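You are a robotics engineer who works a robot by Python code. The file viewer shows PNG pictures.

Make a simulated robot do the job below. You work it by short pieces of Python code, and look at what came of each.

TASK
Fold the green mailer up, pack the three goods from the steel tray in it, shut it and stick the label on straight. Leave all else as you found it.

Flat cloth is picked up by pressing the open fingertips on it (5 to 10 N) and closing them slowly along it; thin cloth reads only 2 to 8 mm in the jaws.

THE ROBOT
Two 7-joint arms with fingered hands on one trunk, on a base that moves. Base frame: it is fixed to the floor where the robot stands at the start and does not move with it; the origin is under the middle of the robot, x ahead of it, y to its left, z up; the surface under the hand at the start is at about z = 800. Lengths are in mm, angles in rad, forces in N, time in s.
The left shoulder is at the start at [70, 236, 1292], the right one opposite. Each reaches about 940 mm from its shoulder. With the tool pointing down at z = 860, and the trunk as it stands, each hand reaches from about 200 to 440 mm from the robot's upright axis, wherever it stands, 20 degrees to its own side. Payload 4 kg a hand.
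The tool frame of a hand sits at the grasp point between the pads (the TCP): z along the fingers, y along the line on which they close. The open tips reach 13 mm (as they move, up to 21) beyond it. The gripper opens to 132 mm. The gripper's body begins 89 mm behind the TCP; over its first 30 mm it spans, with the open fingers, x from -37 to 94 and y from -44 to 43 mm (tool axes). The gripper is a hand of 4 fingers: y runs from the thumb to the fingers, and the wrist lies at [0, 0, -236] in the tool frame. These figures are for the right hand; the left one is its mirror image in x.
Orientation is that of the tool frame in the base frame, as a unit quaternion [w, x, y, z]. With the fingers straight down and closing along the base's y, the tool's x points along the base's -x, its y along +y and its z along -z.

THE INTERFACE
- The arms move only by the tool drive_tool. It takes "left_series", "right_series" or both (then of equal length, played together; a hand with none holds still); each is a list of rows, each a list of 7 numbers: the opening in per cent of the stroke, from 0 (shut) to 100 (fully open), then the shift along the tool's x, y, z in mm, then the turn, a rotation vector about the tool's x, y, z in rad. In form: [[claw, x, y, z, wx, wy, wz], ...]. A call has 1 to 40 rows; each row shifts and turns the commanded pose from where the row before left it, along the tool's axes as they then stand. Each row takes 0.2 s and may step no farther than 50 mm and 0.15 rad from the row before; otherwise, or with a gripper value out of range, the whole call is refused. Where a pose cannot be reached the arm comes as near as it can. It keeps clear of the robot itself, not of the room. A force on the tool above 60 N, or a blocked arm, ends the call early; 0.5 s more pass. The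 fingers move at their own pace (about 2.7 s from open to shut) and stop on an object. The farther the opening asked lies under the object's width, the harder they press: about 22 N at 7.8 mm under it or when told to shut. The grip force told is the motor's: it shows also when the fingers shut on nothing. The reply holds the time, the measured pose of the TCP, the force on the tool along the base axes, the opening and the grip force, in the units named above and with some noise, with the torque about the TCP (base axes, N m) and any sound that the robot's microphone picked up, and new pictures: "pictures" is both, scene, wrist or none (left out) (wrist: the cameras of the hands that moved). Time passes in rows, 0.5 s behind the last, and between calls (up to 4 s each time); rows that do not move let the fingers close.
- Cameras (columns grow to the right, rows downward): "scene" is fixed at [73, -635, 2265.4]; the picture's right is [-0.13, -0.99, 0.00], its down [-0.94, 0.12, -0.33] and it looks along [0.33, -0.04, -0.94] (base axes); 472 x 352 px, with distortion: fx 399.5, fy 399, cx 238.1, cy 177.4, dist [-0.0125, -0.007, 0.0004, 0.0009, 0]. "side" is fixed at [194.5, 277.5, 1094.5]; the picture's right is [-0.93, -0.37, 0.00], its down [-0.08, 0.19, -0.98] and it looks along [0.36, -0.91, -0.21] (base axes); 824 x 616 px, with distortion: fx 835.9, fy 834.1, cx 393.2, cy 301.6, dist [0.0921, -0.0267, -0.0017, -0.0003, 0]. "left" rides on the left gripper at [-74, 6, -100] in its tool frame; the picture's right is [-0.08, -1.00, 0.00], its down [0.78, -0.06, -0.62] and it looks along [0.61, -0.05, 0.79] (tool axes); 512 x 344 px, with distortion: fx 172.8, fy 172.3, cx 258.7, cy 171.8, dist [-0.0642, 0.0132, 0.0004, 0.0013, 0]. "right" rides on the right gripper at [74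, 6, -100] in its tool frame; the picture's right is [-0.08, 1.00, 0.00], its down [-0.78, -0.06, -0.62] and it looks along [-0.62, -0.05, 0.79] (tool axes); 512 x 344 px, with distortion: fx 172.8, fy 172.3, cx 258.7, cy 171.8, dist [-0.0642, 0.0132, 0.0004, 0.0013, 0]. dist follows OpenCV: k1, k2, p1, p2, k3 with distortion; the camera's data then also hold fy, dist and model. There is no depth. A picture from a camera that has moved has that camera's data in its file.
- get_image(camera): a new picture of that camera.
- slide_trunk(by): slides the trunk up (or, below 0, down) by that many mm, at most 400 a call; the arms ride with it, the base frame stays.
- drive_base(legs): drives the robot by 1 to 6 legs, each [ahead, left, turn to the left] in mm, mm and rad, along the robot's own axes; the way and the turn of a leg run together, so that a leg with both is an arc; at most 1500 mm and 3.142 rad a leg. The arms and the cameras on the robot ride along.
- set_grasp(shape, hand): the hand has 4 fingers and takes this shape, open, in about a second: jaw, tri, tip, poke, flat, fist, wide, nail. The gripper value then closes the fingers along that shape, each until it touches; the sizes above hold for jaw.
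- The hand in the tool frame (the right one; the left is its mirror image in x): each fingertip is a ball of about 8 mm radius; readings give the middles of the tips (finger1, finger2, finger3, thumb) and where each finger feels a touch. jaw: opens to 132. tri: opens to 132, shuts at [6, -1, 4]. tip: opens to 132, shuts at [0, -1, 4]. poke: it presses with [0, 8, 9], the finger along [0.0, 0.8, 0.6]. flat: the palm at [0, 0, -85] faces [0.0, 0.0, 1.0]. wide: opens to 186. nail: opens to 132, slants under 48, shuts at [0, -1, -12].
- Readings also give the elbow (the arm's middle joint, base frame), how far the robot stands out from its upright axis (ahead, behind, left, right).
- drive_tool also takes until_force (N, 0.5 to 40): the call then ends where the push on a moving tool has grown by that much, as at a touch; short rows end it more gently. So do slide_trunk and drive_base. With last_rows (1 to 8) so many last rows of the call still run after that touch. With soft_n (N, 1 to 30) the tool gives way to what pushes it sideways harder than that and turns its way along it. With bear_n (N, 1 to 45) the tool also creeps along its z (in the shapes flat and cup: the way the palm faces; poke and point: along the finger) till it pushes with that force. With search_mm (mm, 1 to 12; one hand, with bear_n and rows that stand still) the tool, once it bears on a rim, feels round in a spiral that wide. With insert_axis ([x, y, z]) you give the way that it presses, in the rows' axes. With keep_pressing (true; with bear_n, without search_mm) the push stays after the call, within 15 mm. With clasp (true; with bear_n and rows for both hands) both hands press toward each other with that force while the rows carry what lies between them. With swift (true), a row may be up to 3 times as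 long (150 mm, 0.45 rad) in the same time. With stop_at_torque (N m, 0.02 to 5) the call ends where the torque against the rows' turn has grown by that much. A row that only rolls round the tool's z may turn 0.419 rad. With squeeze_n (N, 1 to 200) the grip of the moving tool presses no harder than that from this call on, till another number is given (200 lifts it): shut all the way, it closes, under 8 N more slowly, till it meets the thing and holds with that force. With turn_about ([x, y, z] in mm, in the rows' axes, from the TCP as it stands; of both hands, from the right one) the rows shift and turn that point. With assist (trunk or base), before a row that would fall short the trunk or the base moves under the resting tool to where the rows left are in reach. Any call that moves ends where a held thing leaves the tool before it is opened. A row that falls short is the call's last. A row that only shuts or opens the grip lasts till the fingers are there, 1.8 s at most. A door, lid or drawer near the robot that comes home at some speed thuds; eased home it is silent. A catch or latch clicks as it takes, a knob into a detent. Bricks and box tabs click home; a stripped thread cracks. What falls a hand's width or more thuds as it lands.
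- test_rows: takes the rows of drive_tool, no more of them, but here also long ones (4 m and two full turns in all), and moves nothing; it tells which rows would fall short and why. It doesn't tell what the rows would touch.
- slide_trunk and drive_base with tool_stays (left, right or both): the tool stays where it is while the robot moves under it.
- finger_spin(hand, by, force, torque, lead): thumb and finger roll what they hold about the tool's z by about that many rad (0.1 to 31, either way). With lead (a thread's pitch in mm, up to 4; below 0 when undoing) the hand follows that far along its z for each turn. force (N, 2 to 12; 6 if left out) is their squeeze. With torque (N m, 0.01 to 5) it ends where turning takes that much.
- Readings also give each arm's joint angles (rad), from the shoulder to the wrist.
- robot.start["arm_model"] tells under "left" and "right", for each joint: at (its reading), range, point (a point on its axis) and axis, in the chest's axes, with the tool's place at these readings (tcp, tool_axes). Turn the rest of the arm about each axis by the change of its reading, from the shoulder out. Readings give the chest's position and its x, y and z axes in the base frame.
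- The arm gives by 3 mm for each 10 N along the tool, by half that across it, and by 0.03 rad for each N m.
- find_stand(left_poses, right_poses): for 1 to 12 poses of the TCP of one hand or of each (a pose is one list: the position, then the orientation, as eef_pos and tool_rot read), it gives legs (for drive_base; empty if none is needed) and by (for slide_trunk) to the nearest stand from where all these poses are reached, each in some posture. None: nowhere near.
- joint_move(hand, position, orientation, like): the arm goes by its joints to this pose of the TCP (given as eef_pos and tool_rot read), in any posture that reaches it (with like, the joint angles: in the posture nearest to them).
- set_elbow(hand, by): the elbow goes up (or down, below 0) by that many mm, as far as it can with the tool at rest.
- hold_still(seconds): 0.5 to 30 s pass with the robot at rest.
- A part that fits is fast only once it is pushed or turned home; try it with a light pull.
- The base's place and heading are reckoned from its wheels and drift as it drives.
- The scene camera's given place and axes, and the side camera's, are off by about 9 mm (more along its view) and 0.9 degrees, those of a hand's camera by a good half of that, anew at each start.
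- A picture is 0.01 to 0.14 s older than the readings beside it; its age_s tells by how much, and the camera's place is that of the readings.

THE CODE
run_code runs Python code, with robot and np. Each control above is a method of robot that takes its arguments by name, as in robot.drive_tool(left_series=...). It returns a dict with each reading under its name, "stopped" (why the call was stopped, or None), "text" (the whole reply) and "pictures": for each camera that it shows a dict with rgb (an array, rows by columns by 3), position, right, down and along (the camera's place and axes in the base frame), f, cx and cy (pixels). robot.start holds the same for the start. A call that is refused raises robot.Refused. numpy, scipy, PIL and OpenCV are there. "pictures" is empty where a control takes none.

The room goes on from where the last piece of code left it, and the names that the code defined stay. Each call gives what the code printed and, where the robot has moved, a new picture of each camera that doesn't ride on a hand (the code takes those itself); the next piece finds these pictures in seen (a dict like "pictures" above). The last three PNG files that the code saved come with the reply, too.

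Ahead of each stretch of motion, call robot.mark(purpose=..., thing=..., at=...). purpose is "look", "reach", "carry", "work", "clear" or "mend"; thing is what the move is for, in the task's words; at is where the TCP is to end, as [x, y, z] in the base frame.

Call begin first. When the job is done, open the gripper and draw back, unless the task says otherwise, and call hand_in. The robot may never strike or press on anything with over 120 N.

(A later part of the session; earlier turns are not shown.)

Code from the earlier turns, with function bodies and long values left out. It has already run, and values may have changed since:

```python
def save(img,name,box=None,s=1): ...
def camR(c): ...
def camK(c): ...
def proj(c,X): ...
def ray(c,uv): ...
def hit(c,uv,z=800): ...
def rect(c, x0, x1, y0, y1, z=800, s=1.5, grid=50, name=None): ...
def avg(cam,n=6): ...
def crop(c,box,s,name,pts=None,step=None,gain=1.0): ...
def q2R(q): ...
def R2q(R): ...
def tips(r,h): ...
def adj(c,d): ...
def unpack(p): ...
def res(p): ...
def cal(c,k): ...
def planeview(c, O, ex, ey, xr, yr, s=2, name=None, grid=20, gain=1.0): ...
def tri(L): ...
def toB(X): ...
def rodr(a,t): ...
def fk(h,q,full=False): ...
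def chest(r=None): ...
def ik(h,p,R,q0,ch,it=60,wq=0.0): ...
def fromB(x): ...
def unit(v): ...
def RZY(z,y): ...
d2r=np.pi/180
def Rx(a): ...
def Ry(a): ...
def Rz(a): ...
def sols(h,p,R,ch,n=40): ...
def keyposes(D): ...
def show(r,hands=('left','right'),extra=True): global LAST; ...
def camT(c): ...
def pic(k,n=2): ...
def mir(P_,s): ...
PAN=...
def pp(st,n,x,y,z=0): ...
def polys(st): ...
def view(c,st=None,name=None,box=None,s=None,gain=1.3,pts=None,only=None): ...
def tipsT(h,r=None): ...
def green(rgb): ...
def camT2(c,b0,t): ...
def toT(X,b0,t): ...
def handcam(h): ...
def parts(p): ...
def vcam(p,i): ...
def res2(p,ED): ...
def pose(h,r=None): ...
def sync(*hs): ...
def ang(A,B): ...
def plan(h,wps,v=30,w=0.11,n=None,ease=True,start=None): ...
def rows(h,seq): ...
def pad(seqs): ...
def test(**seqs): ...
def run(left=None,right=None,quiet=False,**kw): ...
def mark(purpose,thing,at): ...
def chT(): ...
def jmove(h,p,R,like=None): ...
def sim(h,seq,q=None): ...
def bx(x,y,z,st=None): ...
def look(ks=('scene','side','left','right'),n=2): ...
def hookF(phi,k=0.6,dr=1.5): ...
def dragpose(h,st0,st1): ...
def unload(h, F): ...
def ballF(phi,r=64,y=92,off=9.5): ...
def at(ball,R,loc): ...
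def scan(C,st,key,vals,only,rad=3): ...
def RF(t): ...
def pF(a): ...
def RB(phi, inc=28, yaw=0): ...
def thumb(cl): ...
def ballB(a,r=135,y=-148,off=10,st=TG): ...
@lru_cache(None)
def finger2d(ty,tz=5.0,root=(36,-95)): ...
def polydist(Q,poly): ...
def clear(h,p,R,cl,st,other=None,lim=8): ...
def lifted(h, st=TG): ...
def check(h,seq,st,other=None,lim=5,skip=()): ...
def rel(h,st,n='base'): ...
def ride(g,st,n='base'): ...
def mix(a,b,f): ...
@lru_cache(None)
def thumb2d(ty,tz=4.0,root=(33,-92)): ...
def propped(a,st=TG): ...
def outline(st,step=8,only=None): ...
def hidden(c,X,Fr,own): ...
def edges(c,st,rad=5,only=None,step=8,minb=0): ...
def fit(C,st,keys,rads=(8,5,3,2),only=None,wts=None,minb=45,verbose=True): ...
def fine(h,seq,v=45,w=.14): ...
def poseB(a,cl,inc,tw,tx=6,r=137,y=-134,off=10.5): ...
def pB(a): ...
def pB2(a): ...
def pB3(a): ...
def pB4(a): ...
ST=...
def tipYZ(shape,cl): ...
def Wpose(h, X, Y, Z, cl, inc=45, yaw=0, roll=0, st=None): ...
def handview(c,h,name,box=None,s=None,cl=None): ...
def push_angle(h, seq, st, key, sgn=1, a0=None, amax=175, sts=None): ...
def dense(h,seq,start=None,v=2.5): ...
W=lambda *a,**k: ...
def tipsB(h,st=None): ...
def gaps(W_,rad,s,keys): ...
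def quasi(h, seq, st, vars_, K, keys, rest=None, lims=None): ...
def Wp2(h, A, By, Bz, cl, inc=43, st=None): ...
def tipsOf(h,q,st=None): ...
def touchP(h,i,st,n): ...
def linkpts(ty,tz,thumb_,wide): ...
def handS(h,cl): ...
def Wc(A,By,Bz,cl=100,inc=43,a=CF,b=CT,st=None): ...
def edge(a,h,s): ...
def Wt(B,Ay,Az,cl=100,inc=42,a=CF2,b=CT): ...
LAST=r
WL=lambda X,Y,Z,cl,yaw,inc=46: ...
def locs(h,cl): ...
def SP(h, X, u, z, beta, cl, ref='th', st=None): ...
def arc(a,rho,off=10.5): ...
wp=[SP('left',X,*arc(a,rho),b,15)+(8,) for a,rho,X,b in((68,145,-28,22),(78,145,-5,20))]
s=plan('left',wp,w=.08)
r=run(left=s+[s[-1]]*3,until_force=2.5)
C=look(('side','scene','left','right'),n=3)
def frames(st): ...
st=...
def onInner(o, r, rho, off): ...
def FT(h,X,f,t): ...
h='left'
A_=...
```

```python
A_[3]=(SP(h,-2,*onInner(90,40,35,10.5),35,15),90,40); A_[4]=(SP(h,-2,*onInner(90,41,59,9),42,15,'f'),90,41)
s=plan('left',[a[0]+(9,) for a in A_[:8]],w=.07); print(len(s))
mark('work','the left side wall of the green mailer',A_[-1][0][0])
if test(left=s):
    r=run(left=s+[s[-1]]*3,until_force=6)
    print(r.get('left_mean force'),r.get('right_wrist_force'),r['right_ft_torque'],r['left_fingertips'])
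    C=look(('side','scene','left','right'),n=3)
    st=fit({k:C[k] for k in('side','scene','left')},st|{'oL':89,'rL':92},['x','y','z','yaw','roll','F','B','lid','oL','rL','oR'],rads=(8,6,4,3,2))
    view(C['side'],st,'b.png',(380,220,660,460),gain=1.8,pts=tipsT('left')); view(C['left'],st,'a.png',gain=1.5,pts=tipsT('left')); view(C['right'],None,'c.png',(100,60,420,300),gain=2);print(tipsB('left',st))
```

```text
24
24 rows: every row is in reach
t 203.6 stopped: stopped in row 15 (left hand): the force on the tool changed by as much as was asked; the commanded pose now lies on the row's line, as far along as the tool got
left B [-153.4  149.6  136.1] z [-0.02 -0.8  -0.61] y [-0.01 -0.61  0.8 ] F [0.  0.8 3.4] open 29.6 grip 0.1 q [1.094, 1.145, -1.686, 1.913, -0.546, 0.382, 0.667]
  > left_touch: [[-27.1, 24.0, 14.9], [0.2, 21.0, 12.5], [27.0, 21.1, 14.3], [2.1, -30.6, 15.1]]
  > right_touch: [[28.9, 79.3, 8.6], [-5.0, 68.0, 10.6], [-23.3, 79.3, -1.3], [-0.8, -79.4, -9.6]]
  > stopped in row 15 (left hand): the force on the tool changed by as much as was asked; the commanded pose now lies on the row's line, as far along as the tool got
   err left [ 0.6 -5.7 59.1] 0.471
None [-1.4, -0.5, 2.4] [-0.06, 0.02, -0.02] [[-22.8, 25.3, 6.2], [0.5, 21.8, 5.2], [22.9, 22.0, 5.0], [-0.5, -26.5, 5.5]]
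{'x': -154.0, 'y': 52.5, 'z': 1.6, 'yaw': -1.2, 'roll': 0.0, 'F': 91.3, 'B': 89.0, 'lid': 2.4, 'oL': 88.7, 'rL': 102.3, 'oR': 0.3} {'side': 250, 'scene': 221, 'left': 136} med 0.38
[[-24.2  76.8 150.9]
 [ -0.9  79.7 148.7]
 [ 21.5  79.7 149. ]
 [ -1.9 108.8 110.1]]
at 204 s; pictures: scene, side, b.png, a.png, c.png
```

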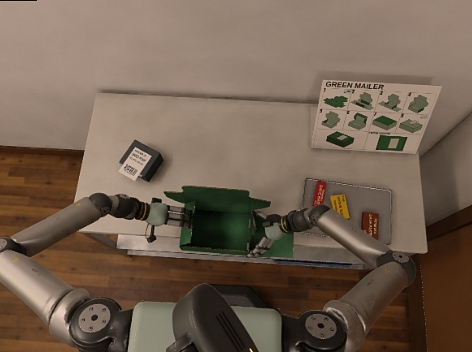

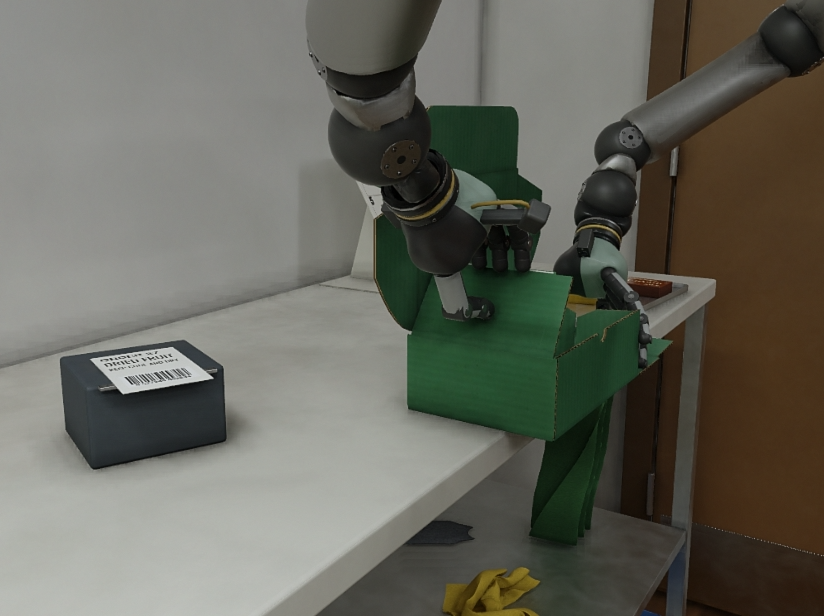

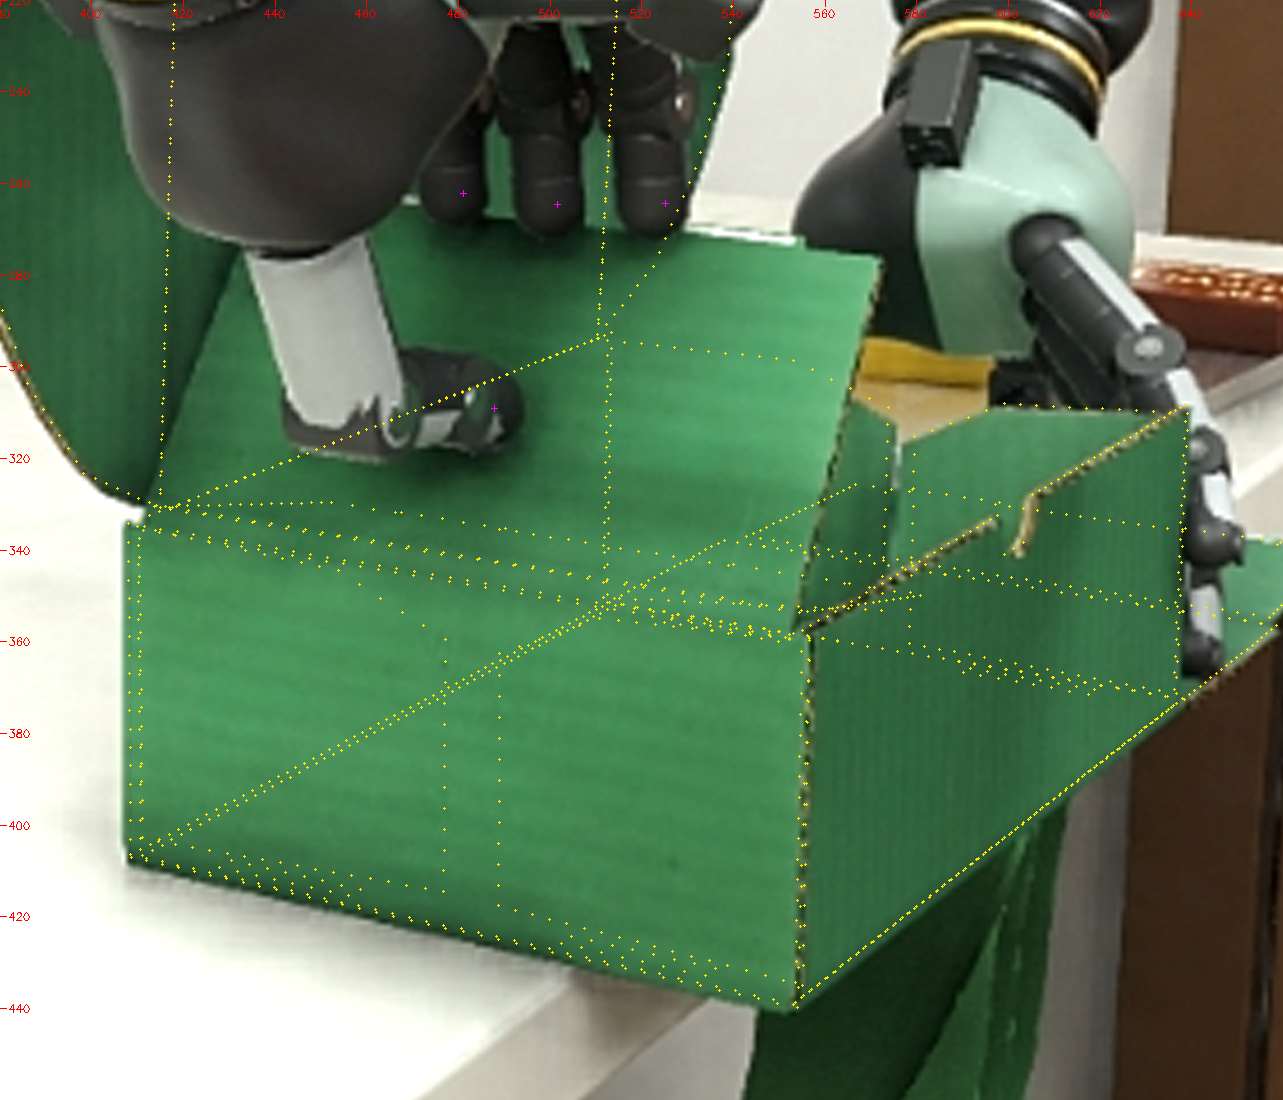

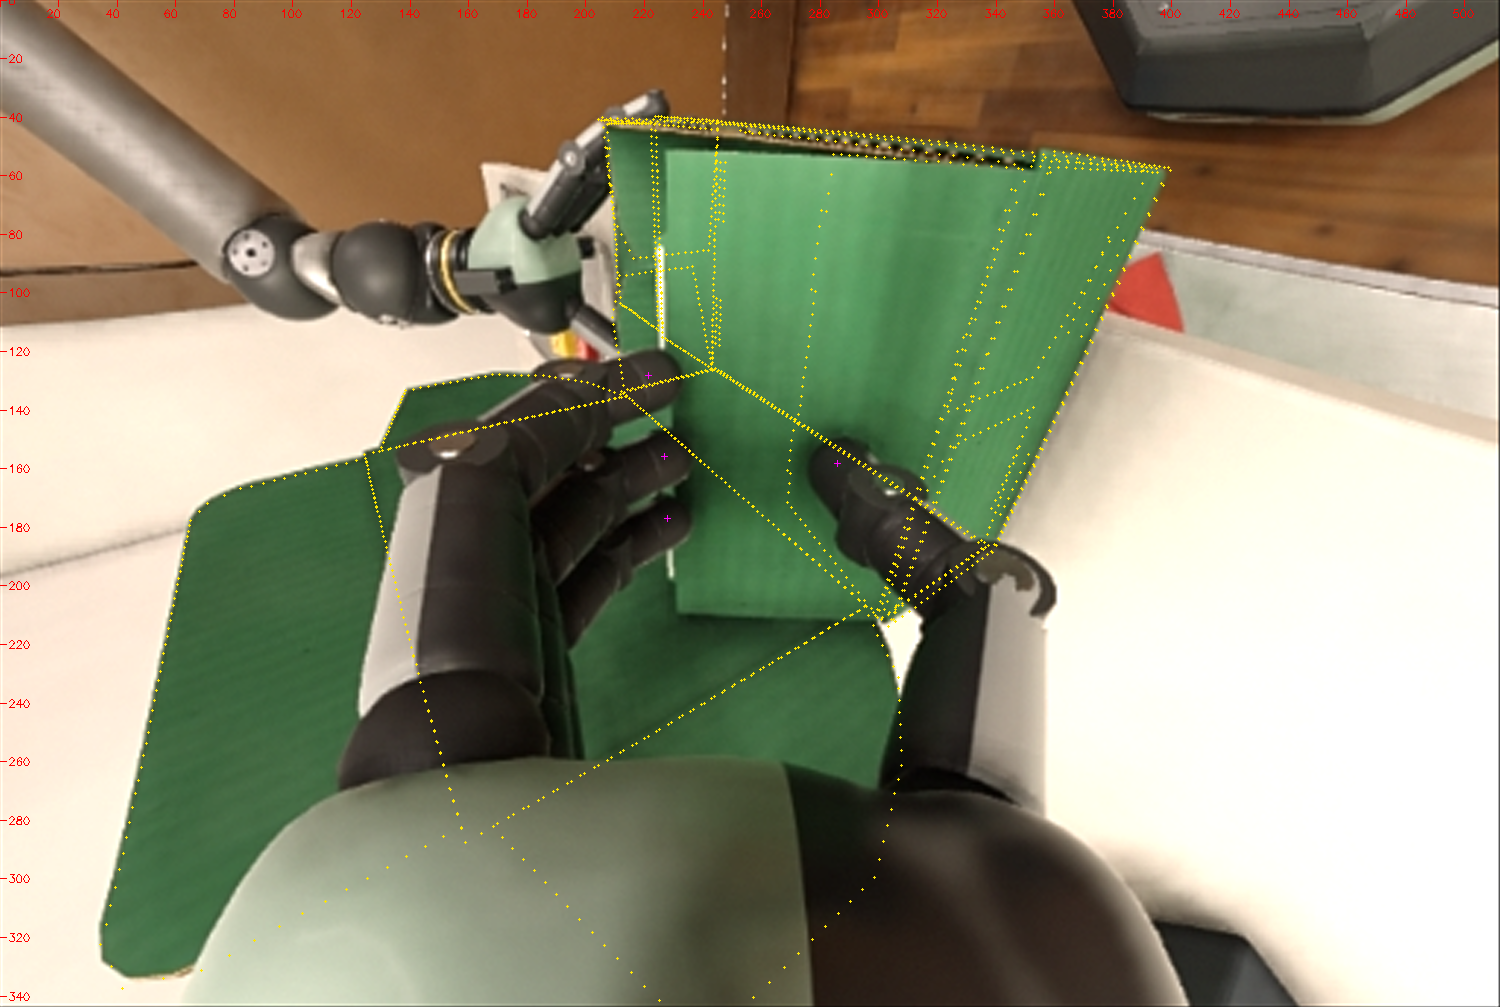

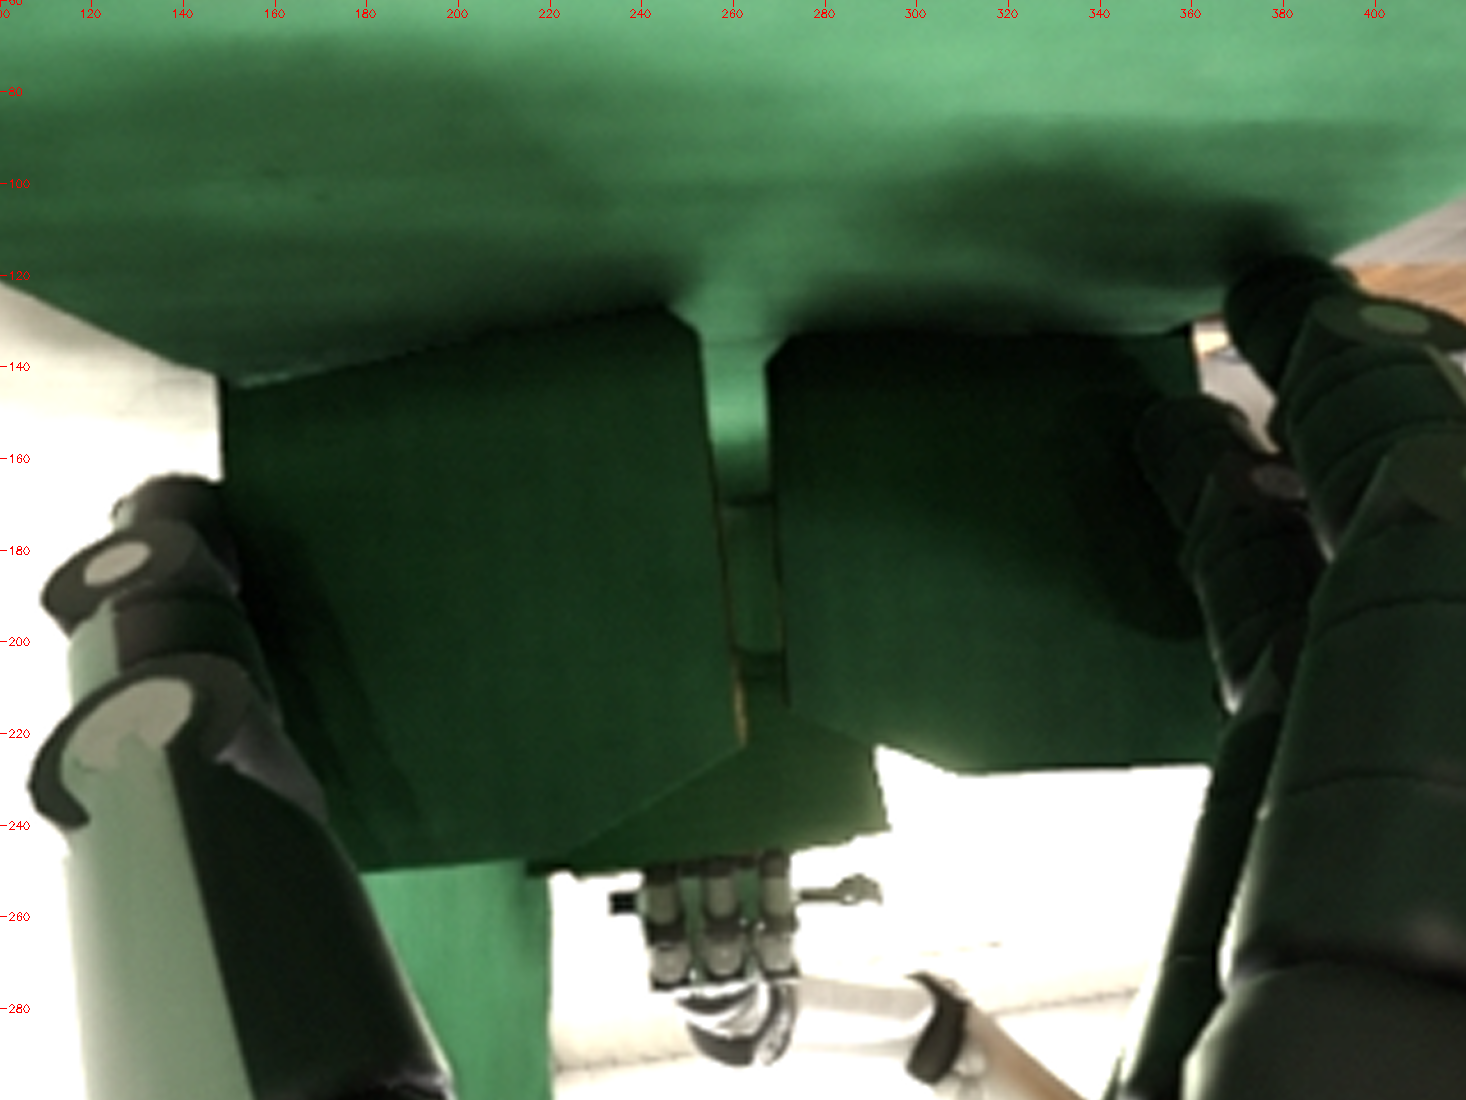

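```python
ST.update(x=-154,y=52.8,yaw=-1.2)
B_=[(SP(h,-2,*onInner(90,47,73,9),50,16,'f'),90,47),(FT(h,-2,onInner(90,60,67,9),(13,80)),90,60),(FT(h,-2,onInner(90,76,61,9),(13,62)),90,76),(FT(h,-2,onInner(89,95,56,9),(13,55)),89,95)]
for q,o,r_ in B_:
    b=np.degrees(np.arcsin(-q[1][2,2])); print(o,r_,'beta',round(b),'cl',round(q[2]),tipsOf(h,q)['f2tip'],tipsOf(h,q)['thtip'],clear(h,*q,ST|{'oL':o,'rL':r_},lim=4))
s=plan('left',[a[0]+(6,) for a in B_],w=.05); print(len(s))
r=run(left=s+[s[-1]]*3,until_force=9)
print(r.get('left_mean force'),r.get('right_wrist_force'),r['right_ft_torque'],r['left_fingertips'])
C=look(('side','scene','left','right'),n=3)
st=fit({k:C[k] for k in('side','scene','left')},ST|{'oL':89,'rL':95},['x','y','z','yaw','roll','F','B','lid','oL','rL','oR'],rads=(8,6,4,3,2))
view(C['side'],st,'b.png',(380,220,660,460),gain=1.8,pts=tipsT('left')); view(C['left'],st,'a.png',gain=1.5,pts=tipsT('left')); print(tipsB('left',st))
```

```text
90 47 beta 50 cl 16 [-2.0, 72.0, 139.0] [-2.0, 109.0, 110.0] {'f1tip-iL': -0.0, 'f1d-iL': 2.7, 'f2tip-iL': -0.0, 'f2d-iL': 2.7, 'f3tip-iL': -0.0, 'f3d-iL': 2.7, 'thtip-iL': 2.5}
90 60 beta 58 cl 35 [-2.0, 65.0, 124.0] [-2.0, 136.0, 81.0] {'thtip-oL': 4.0, 'thtip-sL': 4.0, 'f1tip-iL': 0.0, 'f1d-iL': 3.4, 'f2tip-iL': 0.0, 'f2d-iL': 3.4, 'f3tip-iL': 0.0, 'f3d-iL': 3.4}
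90 76 beta 60 cl 37 [-2.0, 61.0, 106.0] [-2.0, 136.0, 63.0] {'thtip-oL': 3.3, 'f1tip-iL': 0.1, 'f2tip-iL': 0.1, 'f3tip-iL': 0.1}
89 95 beta 67 cl 33 [-2.0, 63.0, 86.0] [-2.0, 135.0, 56.0] {'thtip-oL': 1.7, 'f1tip-iL': -0.1, 'f2tip-iL': -0.1, 'f3tip-iL': -0.1}
17
t 206.4 stopped: stopped in row 10 (left hand): the force on the tool changed by as much as was asked; the commanded pose now lies on the row's line, as far along as the tool got
left B [-153.   153.9  115.7] z [-0.01 -0.55 -0.83] y [-0.02 -0.83  0.55] F [-0.6  0.6  0.1] open 71.6 grip 0.1 q [1.197, 1.047, -1.691, 2.002, -0.794, 0.044, 0.801]
  > left_touch: [-, -, -, [-0.1, -43.4, 12.0]]
  > right_touch: [[28.4, 79.7, 7.9], -, [-23.8, 79.6, -0.6], [-0.7, -78.0, -8.6]]
  > stopped in row 10 (left hand): the force on the tool changed by as much as was asked; the commanded pose now lies on the row's line, as far along as the tool got
   err left [ 0.9  1.  40.1] 0.18
None [0.8, 0.1, 3.5] [-0.02, -0.03, -0.06] [[-23.0, 40.7, 4.6], [-0.3, 42.9, 5.3], [23.1, 42.2, 4.5], [0.0, -46.3, 4.1]]
{'x': -153.0, 'y': 51.5, 'z': 0.8, 'yaw': -1.4, 'roll': -0.1, 'F': 91.3, 'B': 91.3, 'lid': -0.3, 'oL': 80.6, 'rL': 107.4, 'oR': 0.3} {'side': 211, 'scene': 186, 'left': 112} med 0.26
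[[-25.6  65.7 133.6]
 [ -2.9  63.5 134.3]
 [ 20.5  64.6 134.6]
 [ -2.5 138.6  86.1]]
at 207 s; pictures: scene, side, b.png, a.png
```

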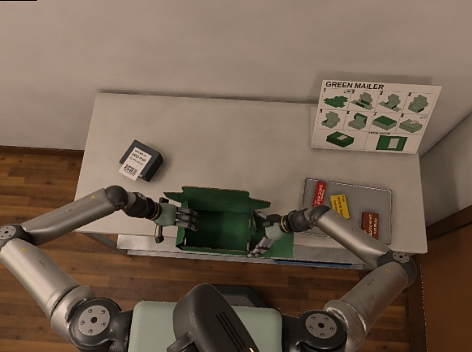

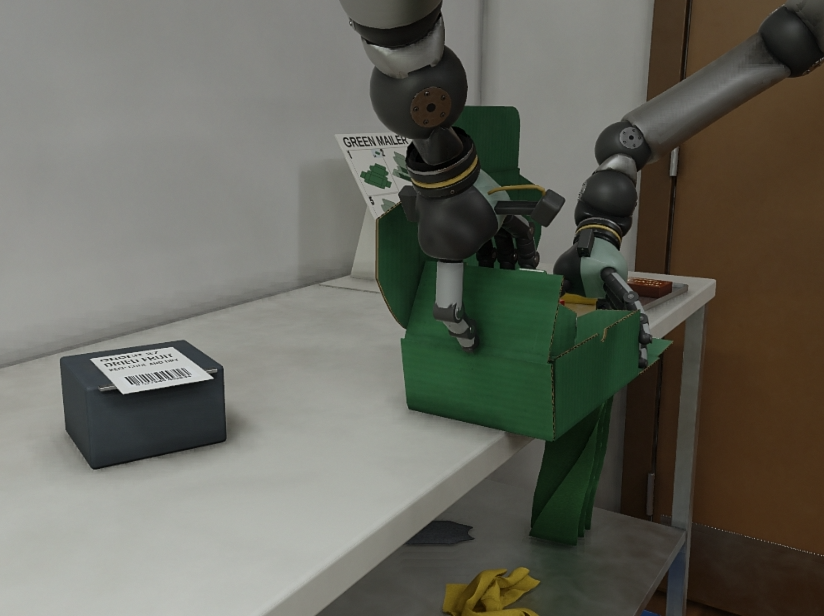

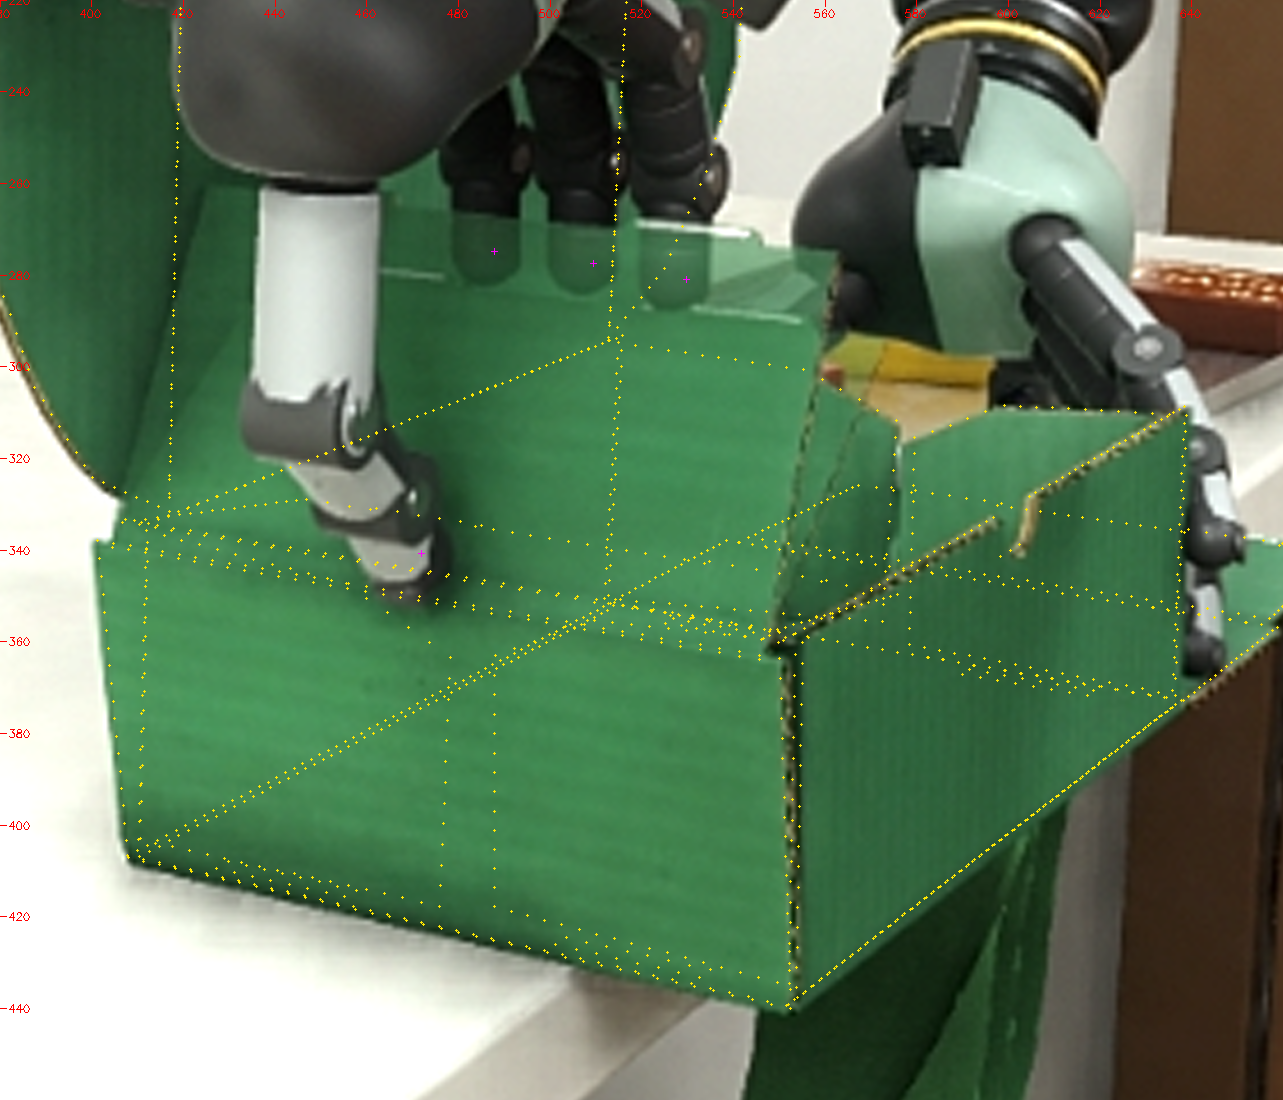

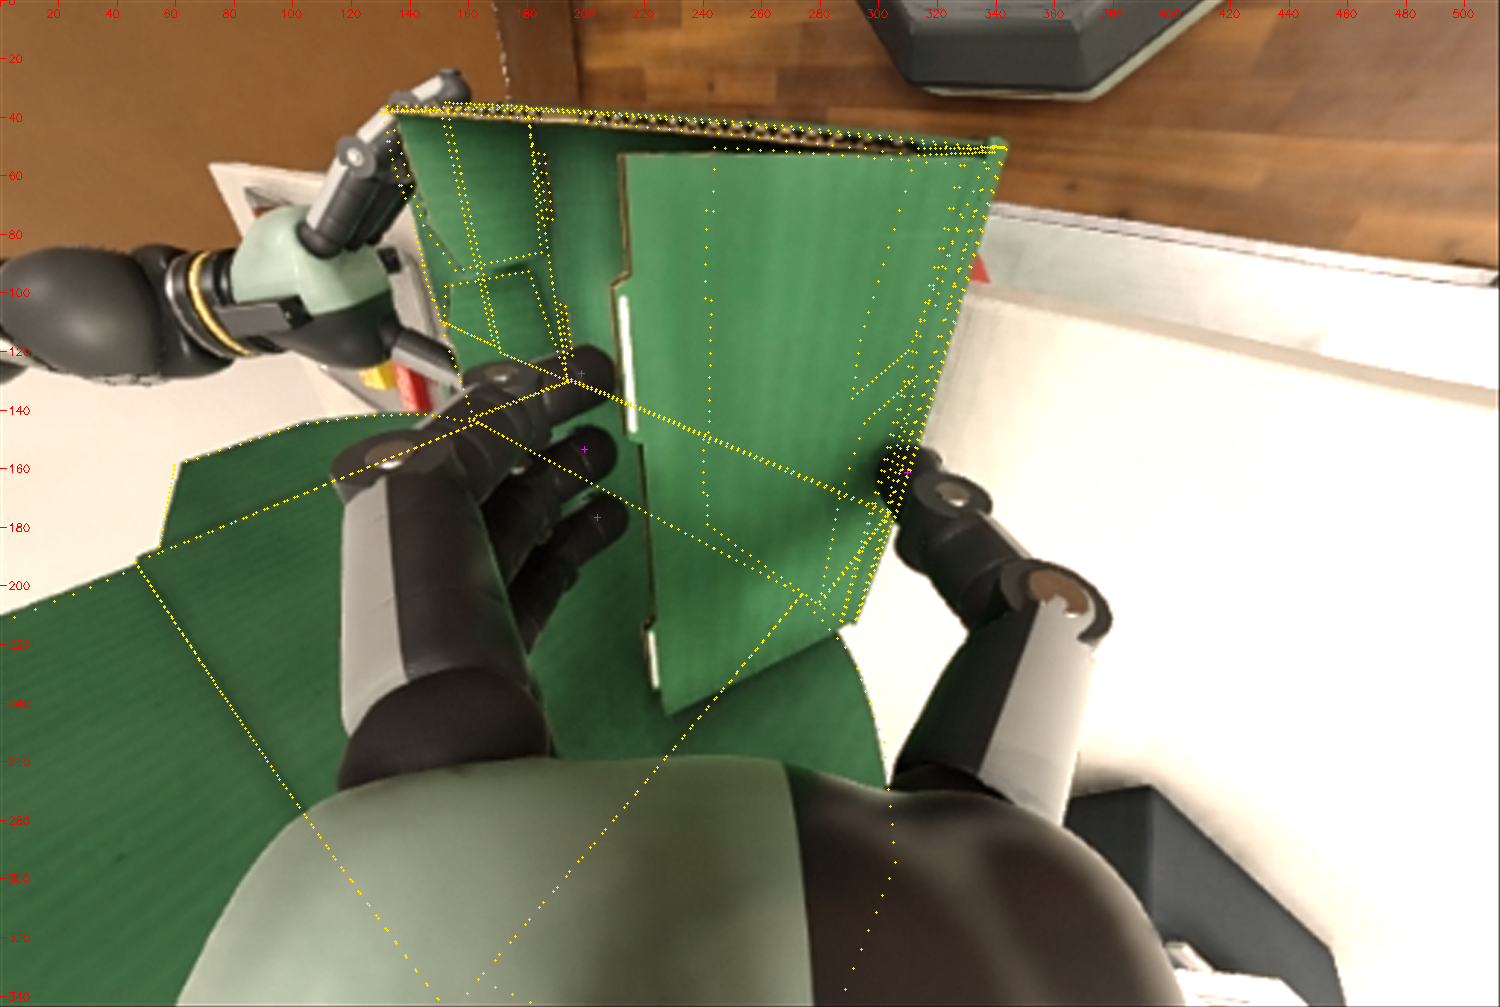

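```python
C=look(('side','scene','left','right'),n=2)
st=fit({k:C[k] for k in('side','scene','left')},ST|{'oL':81,'rL':40},['x','y','z','yaw','roll','F','B','lid','oL','rL','oR'],rads=(12,8,6,4,3,2))
view(C['side'],st,'b.png',(380,220,660,460),gain=1.8,pts=tipsT('left')); view(C['left'],st,'a.png',gain=1.5,pts=tipsT('left')); print(tipsB('left',st)); view(C['side'],None,'c.png',(520,320,590,390),gain=2.2)
print(onInner(st['oL'],st['rL'],78,0),onInner(st['oL'],st['rL'],0,0))
print([touchP('right',i,st,'base') for i in(0,2,3)],LAST['right_fingertips'])
```

```text
{'x': -153.7, 'y': 52.1, 'z': 1.1, 'yaw': -1.4, 'roll': -0.1, 'F': 91.6, 'B': 91.1, 'lid': -0.0, 'oL': 80.2, 'rL': 40.7, 'oR': 0.2} {'side': 222, 'scene': 175, 'left': 113} med 0.3
[[-24.7  65.2 133.3]
 [ -2.   63.  134. ]
 [ 21.4  64.  134.4]
 [ -1.6 138.1  85.8]]
[-28.17 149.2 ] [11.87 82.26]
[array([ -75.4, -152.3,   -1.8]), array([ -77.8, -123.7,   42.6]), array([  80.7, -123.1,   25.5])] [[22.7, 77.1, 3.6], [0.2, 71.5, 4.3], [-23.1, 84.8, -0.9], [-0.6, -87.3, -3.5]]
at 207 s; pictures: b.png, a.png, c.png
```

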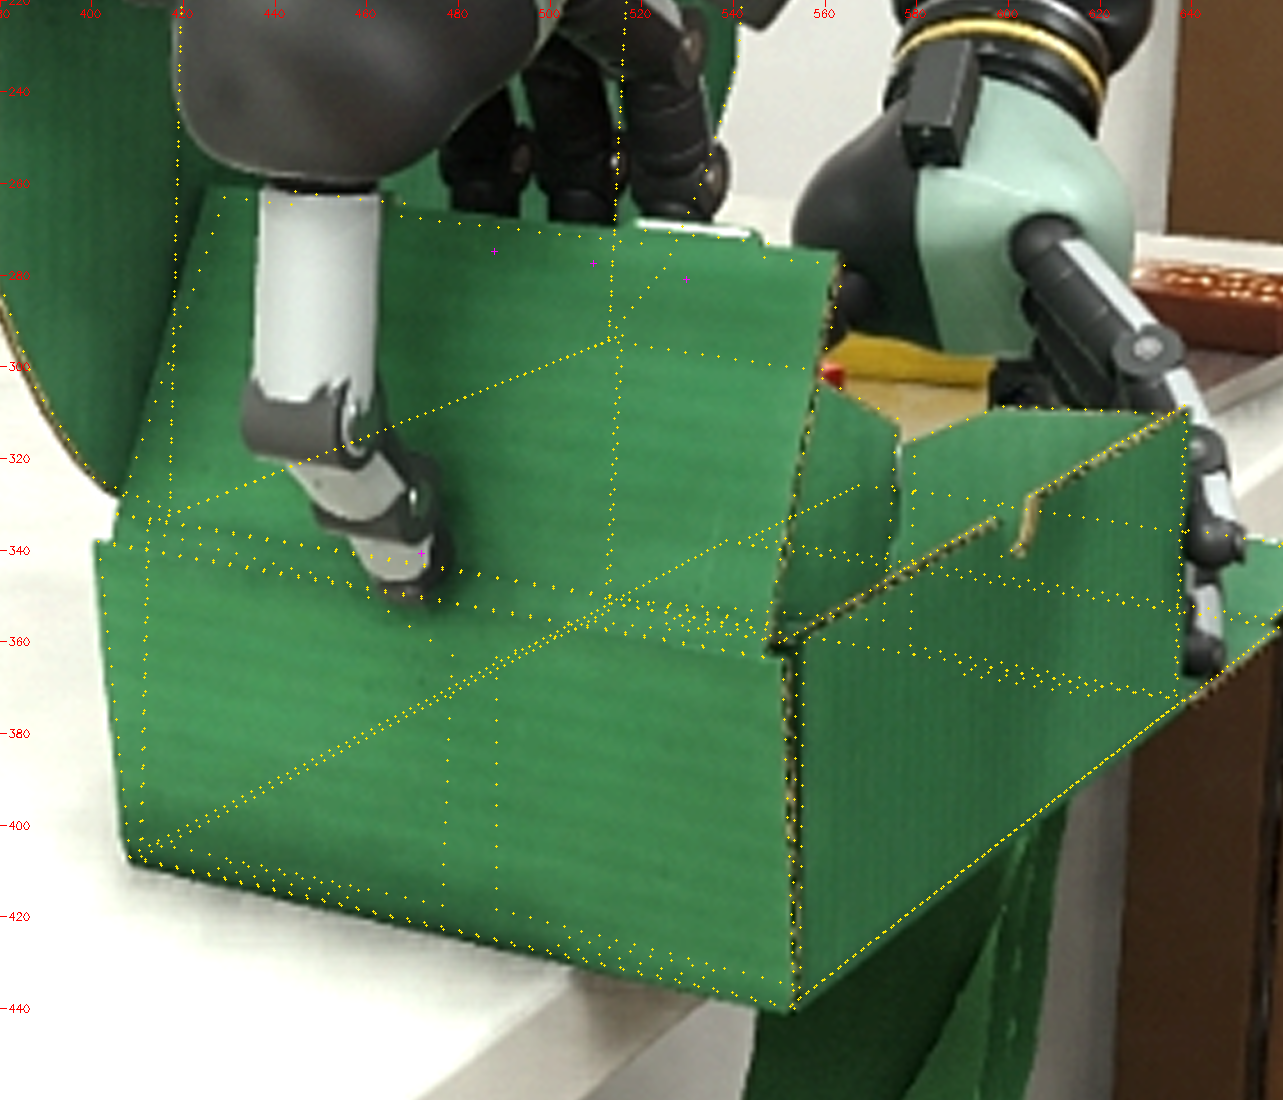

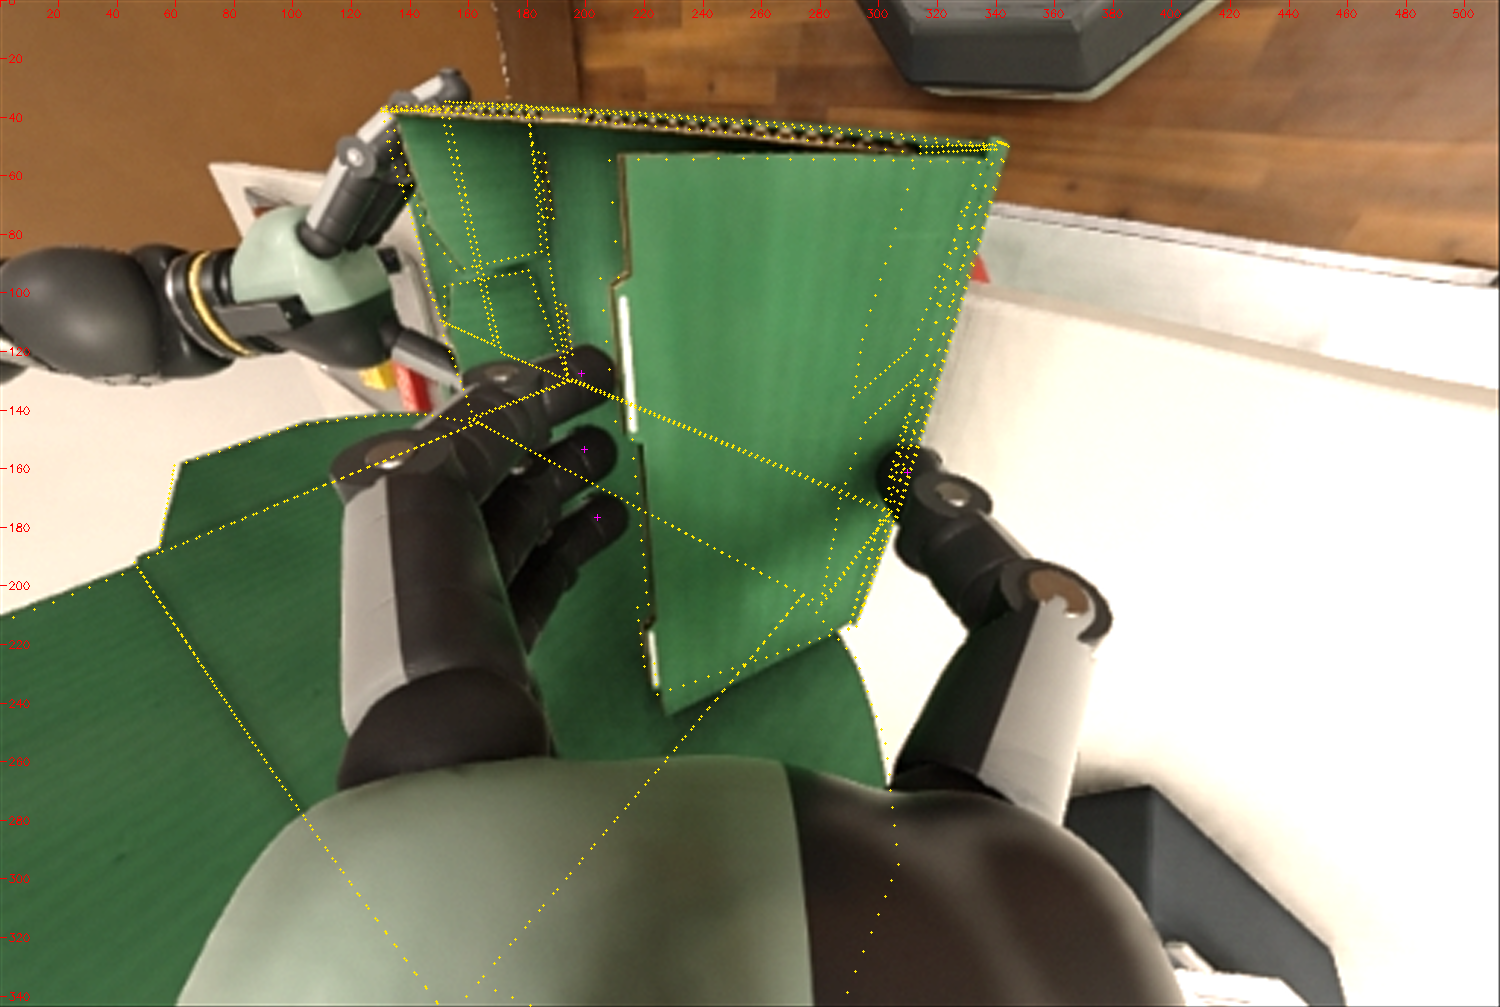

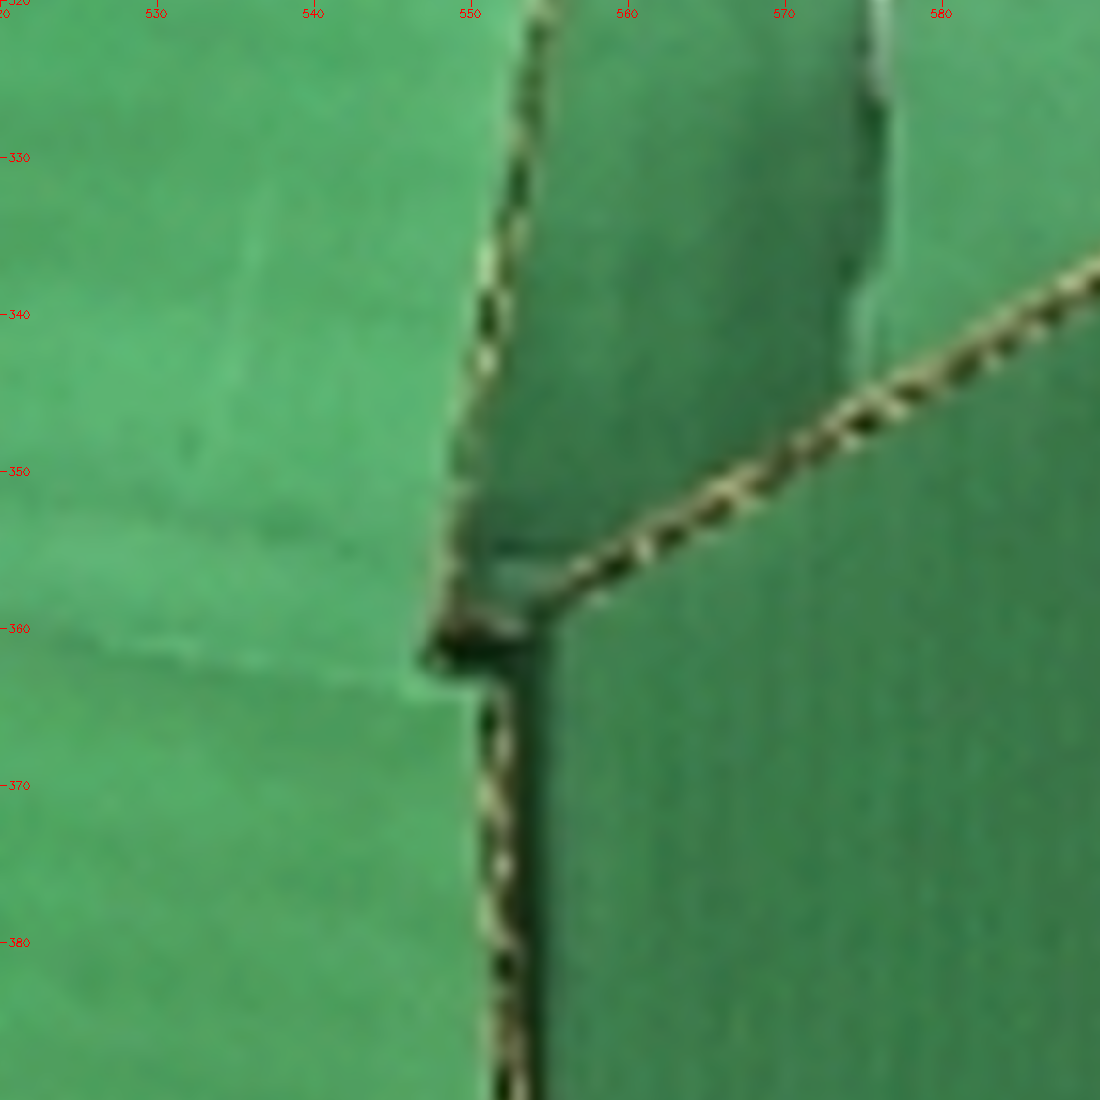

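```python
ST.update(x=-153.8,y=50.3,yaw=-1.3,F=91.5,B=91.1,lid=0.2)
for k in('iL','iR'): PAN[k]=PAN[k][:3]+([(np.sign(x)*74 if abs(x)==72 else x,y) for x,y in PAN[k][3]],)
t0=tipsB('left')[3]; t0=(t0[1]-122.5,t0[2]); print(t0)
cl=lambda D:(D-17.5)/1.867
C_=[(SP(h,-2,*t0,42,cl(98)),80,40),(SP(h,-2,t0[0]-1,t0[1]-3,22,cl(100)),80,40),(SP(h,-2,15,72,14,cl(98)),84,40),(SP(h,-2,10.5,53,18,cl(92)),90,40),
    (FT(h,-2,onInner(90,42,55,9),(10.5,52)),90,42),(FT(h,-2,onInner(90,57,55,9),(10.5,52)),90,57),(FT(h,-2,onInner(90,74,55,9),(10.5,52)),90,74),(FT(h,-2,onInner(90,95,54,9),(10.5,52)),90,95)]
for q,o,r_ in C_:
    b=np.degrees(np.arcsin(-q[1][2,2])); print(o,r_,'beta',round(b),'cl',round(q[2]),tipsOf(h,q)['f2tip'],tipsOf(h,q)['thtip'],clear(h,*q,ST|{'oL':o,'rL':r_},lim=4))
D_=dense(h,[c[0] for c in C_[:3]]); check(h,D_,ST|{'oL':81,'rL':40},lim=12,skip=('th',)); check(h,D_,ST|{'oL':84,'rL':36},lim=12,skip=('th',))
mark('mend','the left side wall of the green mailer',C_[3][0][0])
s=plan('left',[a[0]+(9,) for a in C_[:5]],w=.085); print(len(s))
if test(left=s):
    r=run(left=s+[s[-1]]*3,until_force=8)
    print(r.get('left_mean force'),r.get('right_wrist_force'),r['right_ft_torque'],r['left_fingertips'])
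    C=look(('side','scene','left'),n=2)
    st=fit(C,ST|{'oL':89,'rL':42},['x','y','z','yaw','roll','F','B','lid','oL','rL','oR'],rads=(8,6,4,3,2))
    view(C['side'],st,'b.png',(380,220,660,460),gain=1.8,pts=tipsT('left')); view(C['left'],st,'a.png',gain=1.5,pts=tipsT('left')); print(tipsB('left'))
```

```text
(np.float64(17.5), np.float64(86.7))
80 40 beta 42 cl 43 [-2.0, 74.0, 159.0] [-2.0, 140.0, 87.0] {'thtip-oL': 2.4, 'thtip-sL': -3.1, 'thd-sL': 1.8, 'thtip-iL': -3.3, 'thd-iL': 1.7}
80 40 beta 22 cl 44 [-2.0, 101.0, 176.0] [-2.0, 139.0, 84.0] {'thtip-oL': -0.6, 'thd-oL': 2.4, 'thtip-sL': -5.5, 'thd-sL': -0.6, 'thtip-iL': -5.5, 'thd-iL': -0.6}
84 40 beta 14 cl 43 [-2.0, 113.0, 167.0] [-2.0, 137.0, 73.0] {'thtip-oL': -2.9, 'thd-oL': 2.1, 'thtip-sL': -2.4, 'thd-sL': 2.3, 'thtip-iL': 3.3}
90 40 beta 18 cl 40 [-2.0, 104.0, 140.0] [-2.0, 133.0, 53.0] {'thtip-oL': 0.4}
90 42 beta 29 cl 38 [-2.0, 90.0, 130.0] [-2.0, 133.0, 53.0] {'thtip-oL': 1.0, 'f1tip-iL': -0.1, 'f1d-iL': 4.0, 'f2tip-iL': -0.1, 'f2d-iL': 4.0, 'f3tip-iL': -0.1, 'f3d-iL': 4.0}
90 57 beta 39 cl 38 [-2.0, 78.0, 120.0] [-2.0, 134.0, 53.0] {'thtip-oL': 1.2, 'f1tip-iL': 0.1, 'f2tip-iL': 0.1, 'f3tip-iL': 0.1}
90 74 beta 50 cl 36 [-2.0, 68.0, 106.0] [-2.0, 133.0, 53.0] {'thtip-oL': 0.8, 'f1tip-iL': 0.0, 'f2tip-iL': 0.0, 'f3tip-iL': 0.0}
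90 95 beta 65 cl 32 [-2.0, 63.0, 85.0] [-2.0, 133.0, 53.0] {'thtip-oL': 0.2, 'thd-oL': 4.0, 'f1tip-iL': -0.1, 'f2tip-iL': -0.1, 'f3tip-iL': -0.1}
left clearances {'f1tip-iL': (10.0, 18), 'f3tip-iL': (11.0, 18), 'f1d-iL': (12.0, 7)}
left clearances {'f1tip-iL': (7.4, 17), 'f3tip-iL': (8.6, 17), 'f1d-iL': (8.9, 7), 'f3d-iL': (9.9, 7), 'f2tip-iL': (10.1, 17), 'f2d-iL': (10.7, 7), 'f1m-iL': (11.8, 0)}
17
17 rows: every row is in reach
t 211.4 stopped: None
left B [-153.9  166.2   94.2] z [-0.02 -0.87 -0.49] y [-0.   -0.49  0.87] F [0.3 1.6 0.6] open 71.3 grip 0.1 q [0.967, 1.103, -1.712, 1.717, -0.401, 0.593, 0.56]
  > left_touch: [-, -, [25.3, 44.7, 14.4], -]
  > right_touch: [[28.0, 79.8, 8.1], -, [-24.3, 78.7, -1.1], [-0.6, -78.4, -9.8]]
   err left [-0.7  0.4  0.2] 0.009
[0.62, 1.5, 0.6] [-1.1, -1.7, -0.1] [-0.03, 0.01, 0.02] [[-23.6, 43.8, 5.0], [-0.3, 42.9, 5.3], [23.4, 43.7, 5.1], [0.0, -44.7, 3.1]]
{'x': -154.1, 'y': 51.6, 'z': 1.4, 'yaw': -1.3, 'roll': -0.0, 'F': 91.7, 'B': 89.9, 'lid': 0.7, 'oL': 87.7, 'rL': 48.3, 'oR': 0.3} {'side': 251, 'scene': 225, 'left': 142} med 0.34
[[-26.   90.1 130.2]
 [ -2.7  90.4 129.1]
 [ 21.   90.3 129.8]
 [ -3.1 134.9  53.7]]
at 211 s; pictures: scene, side, b.png, a.png
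```

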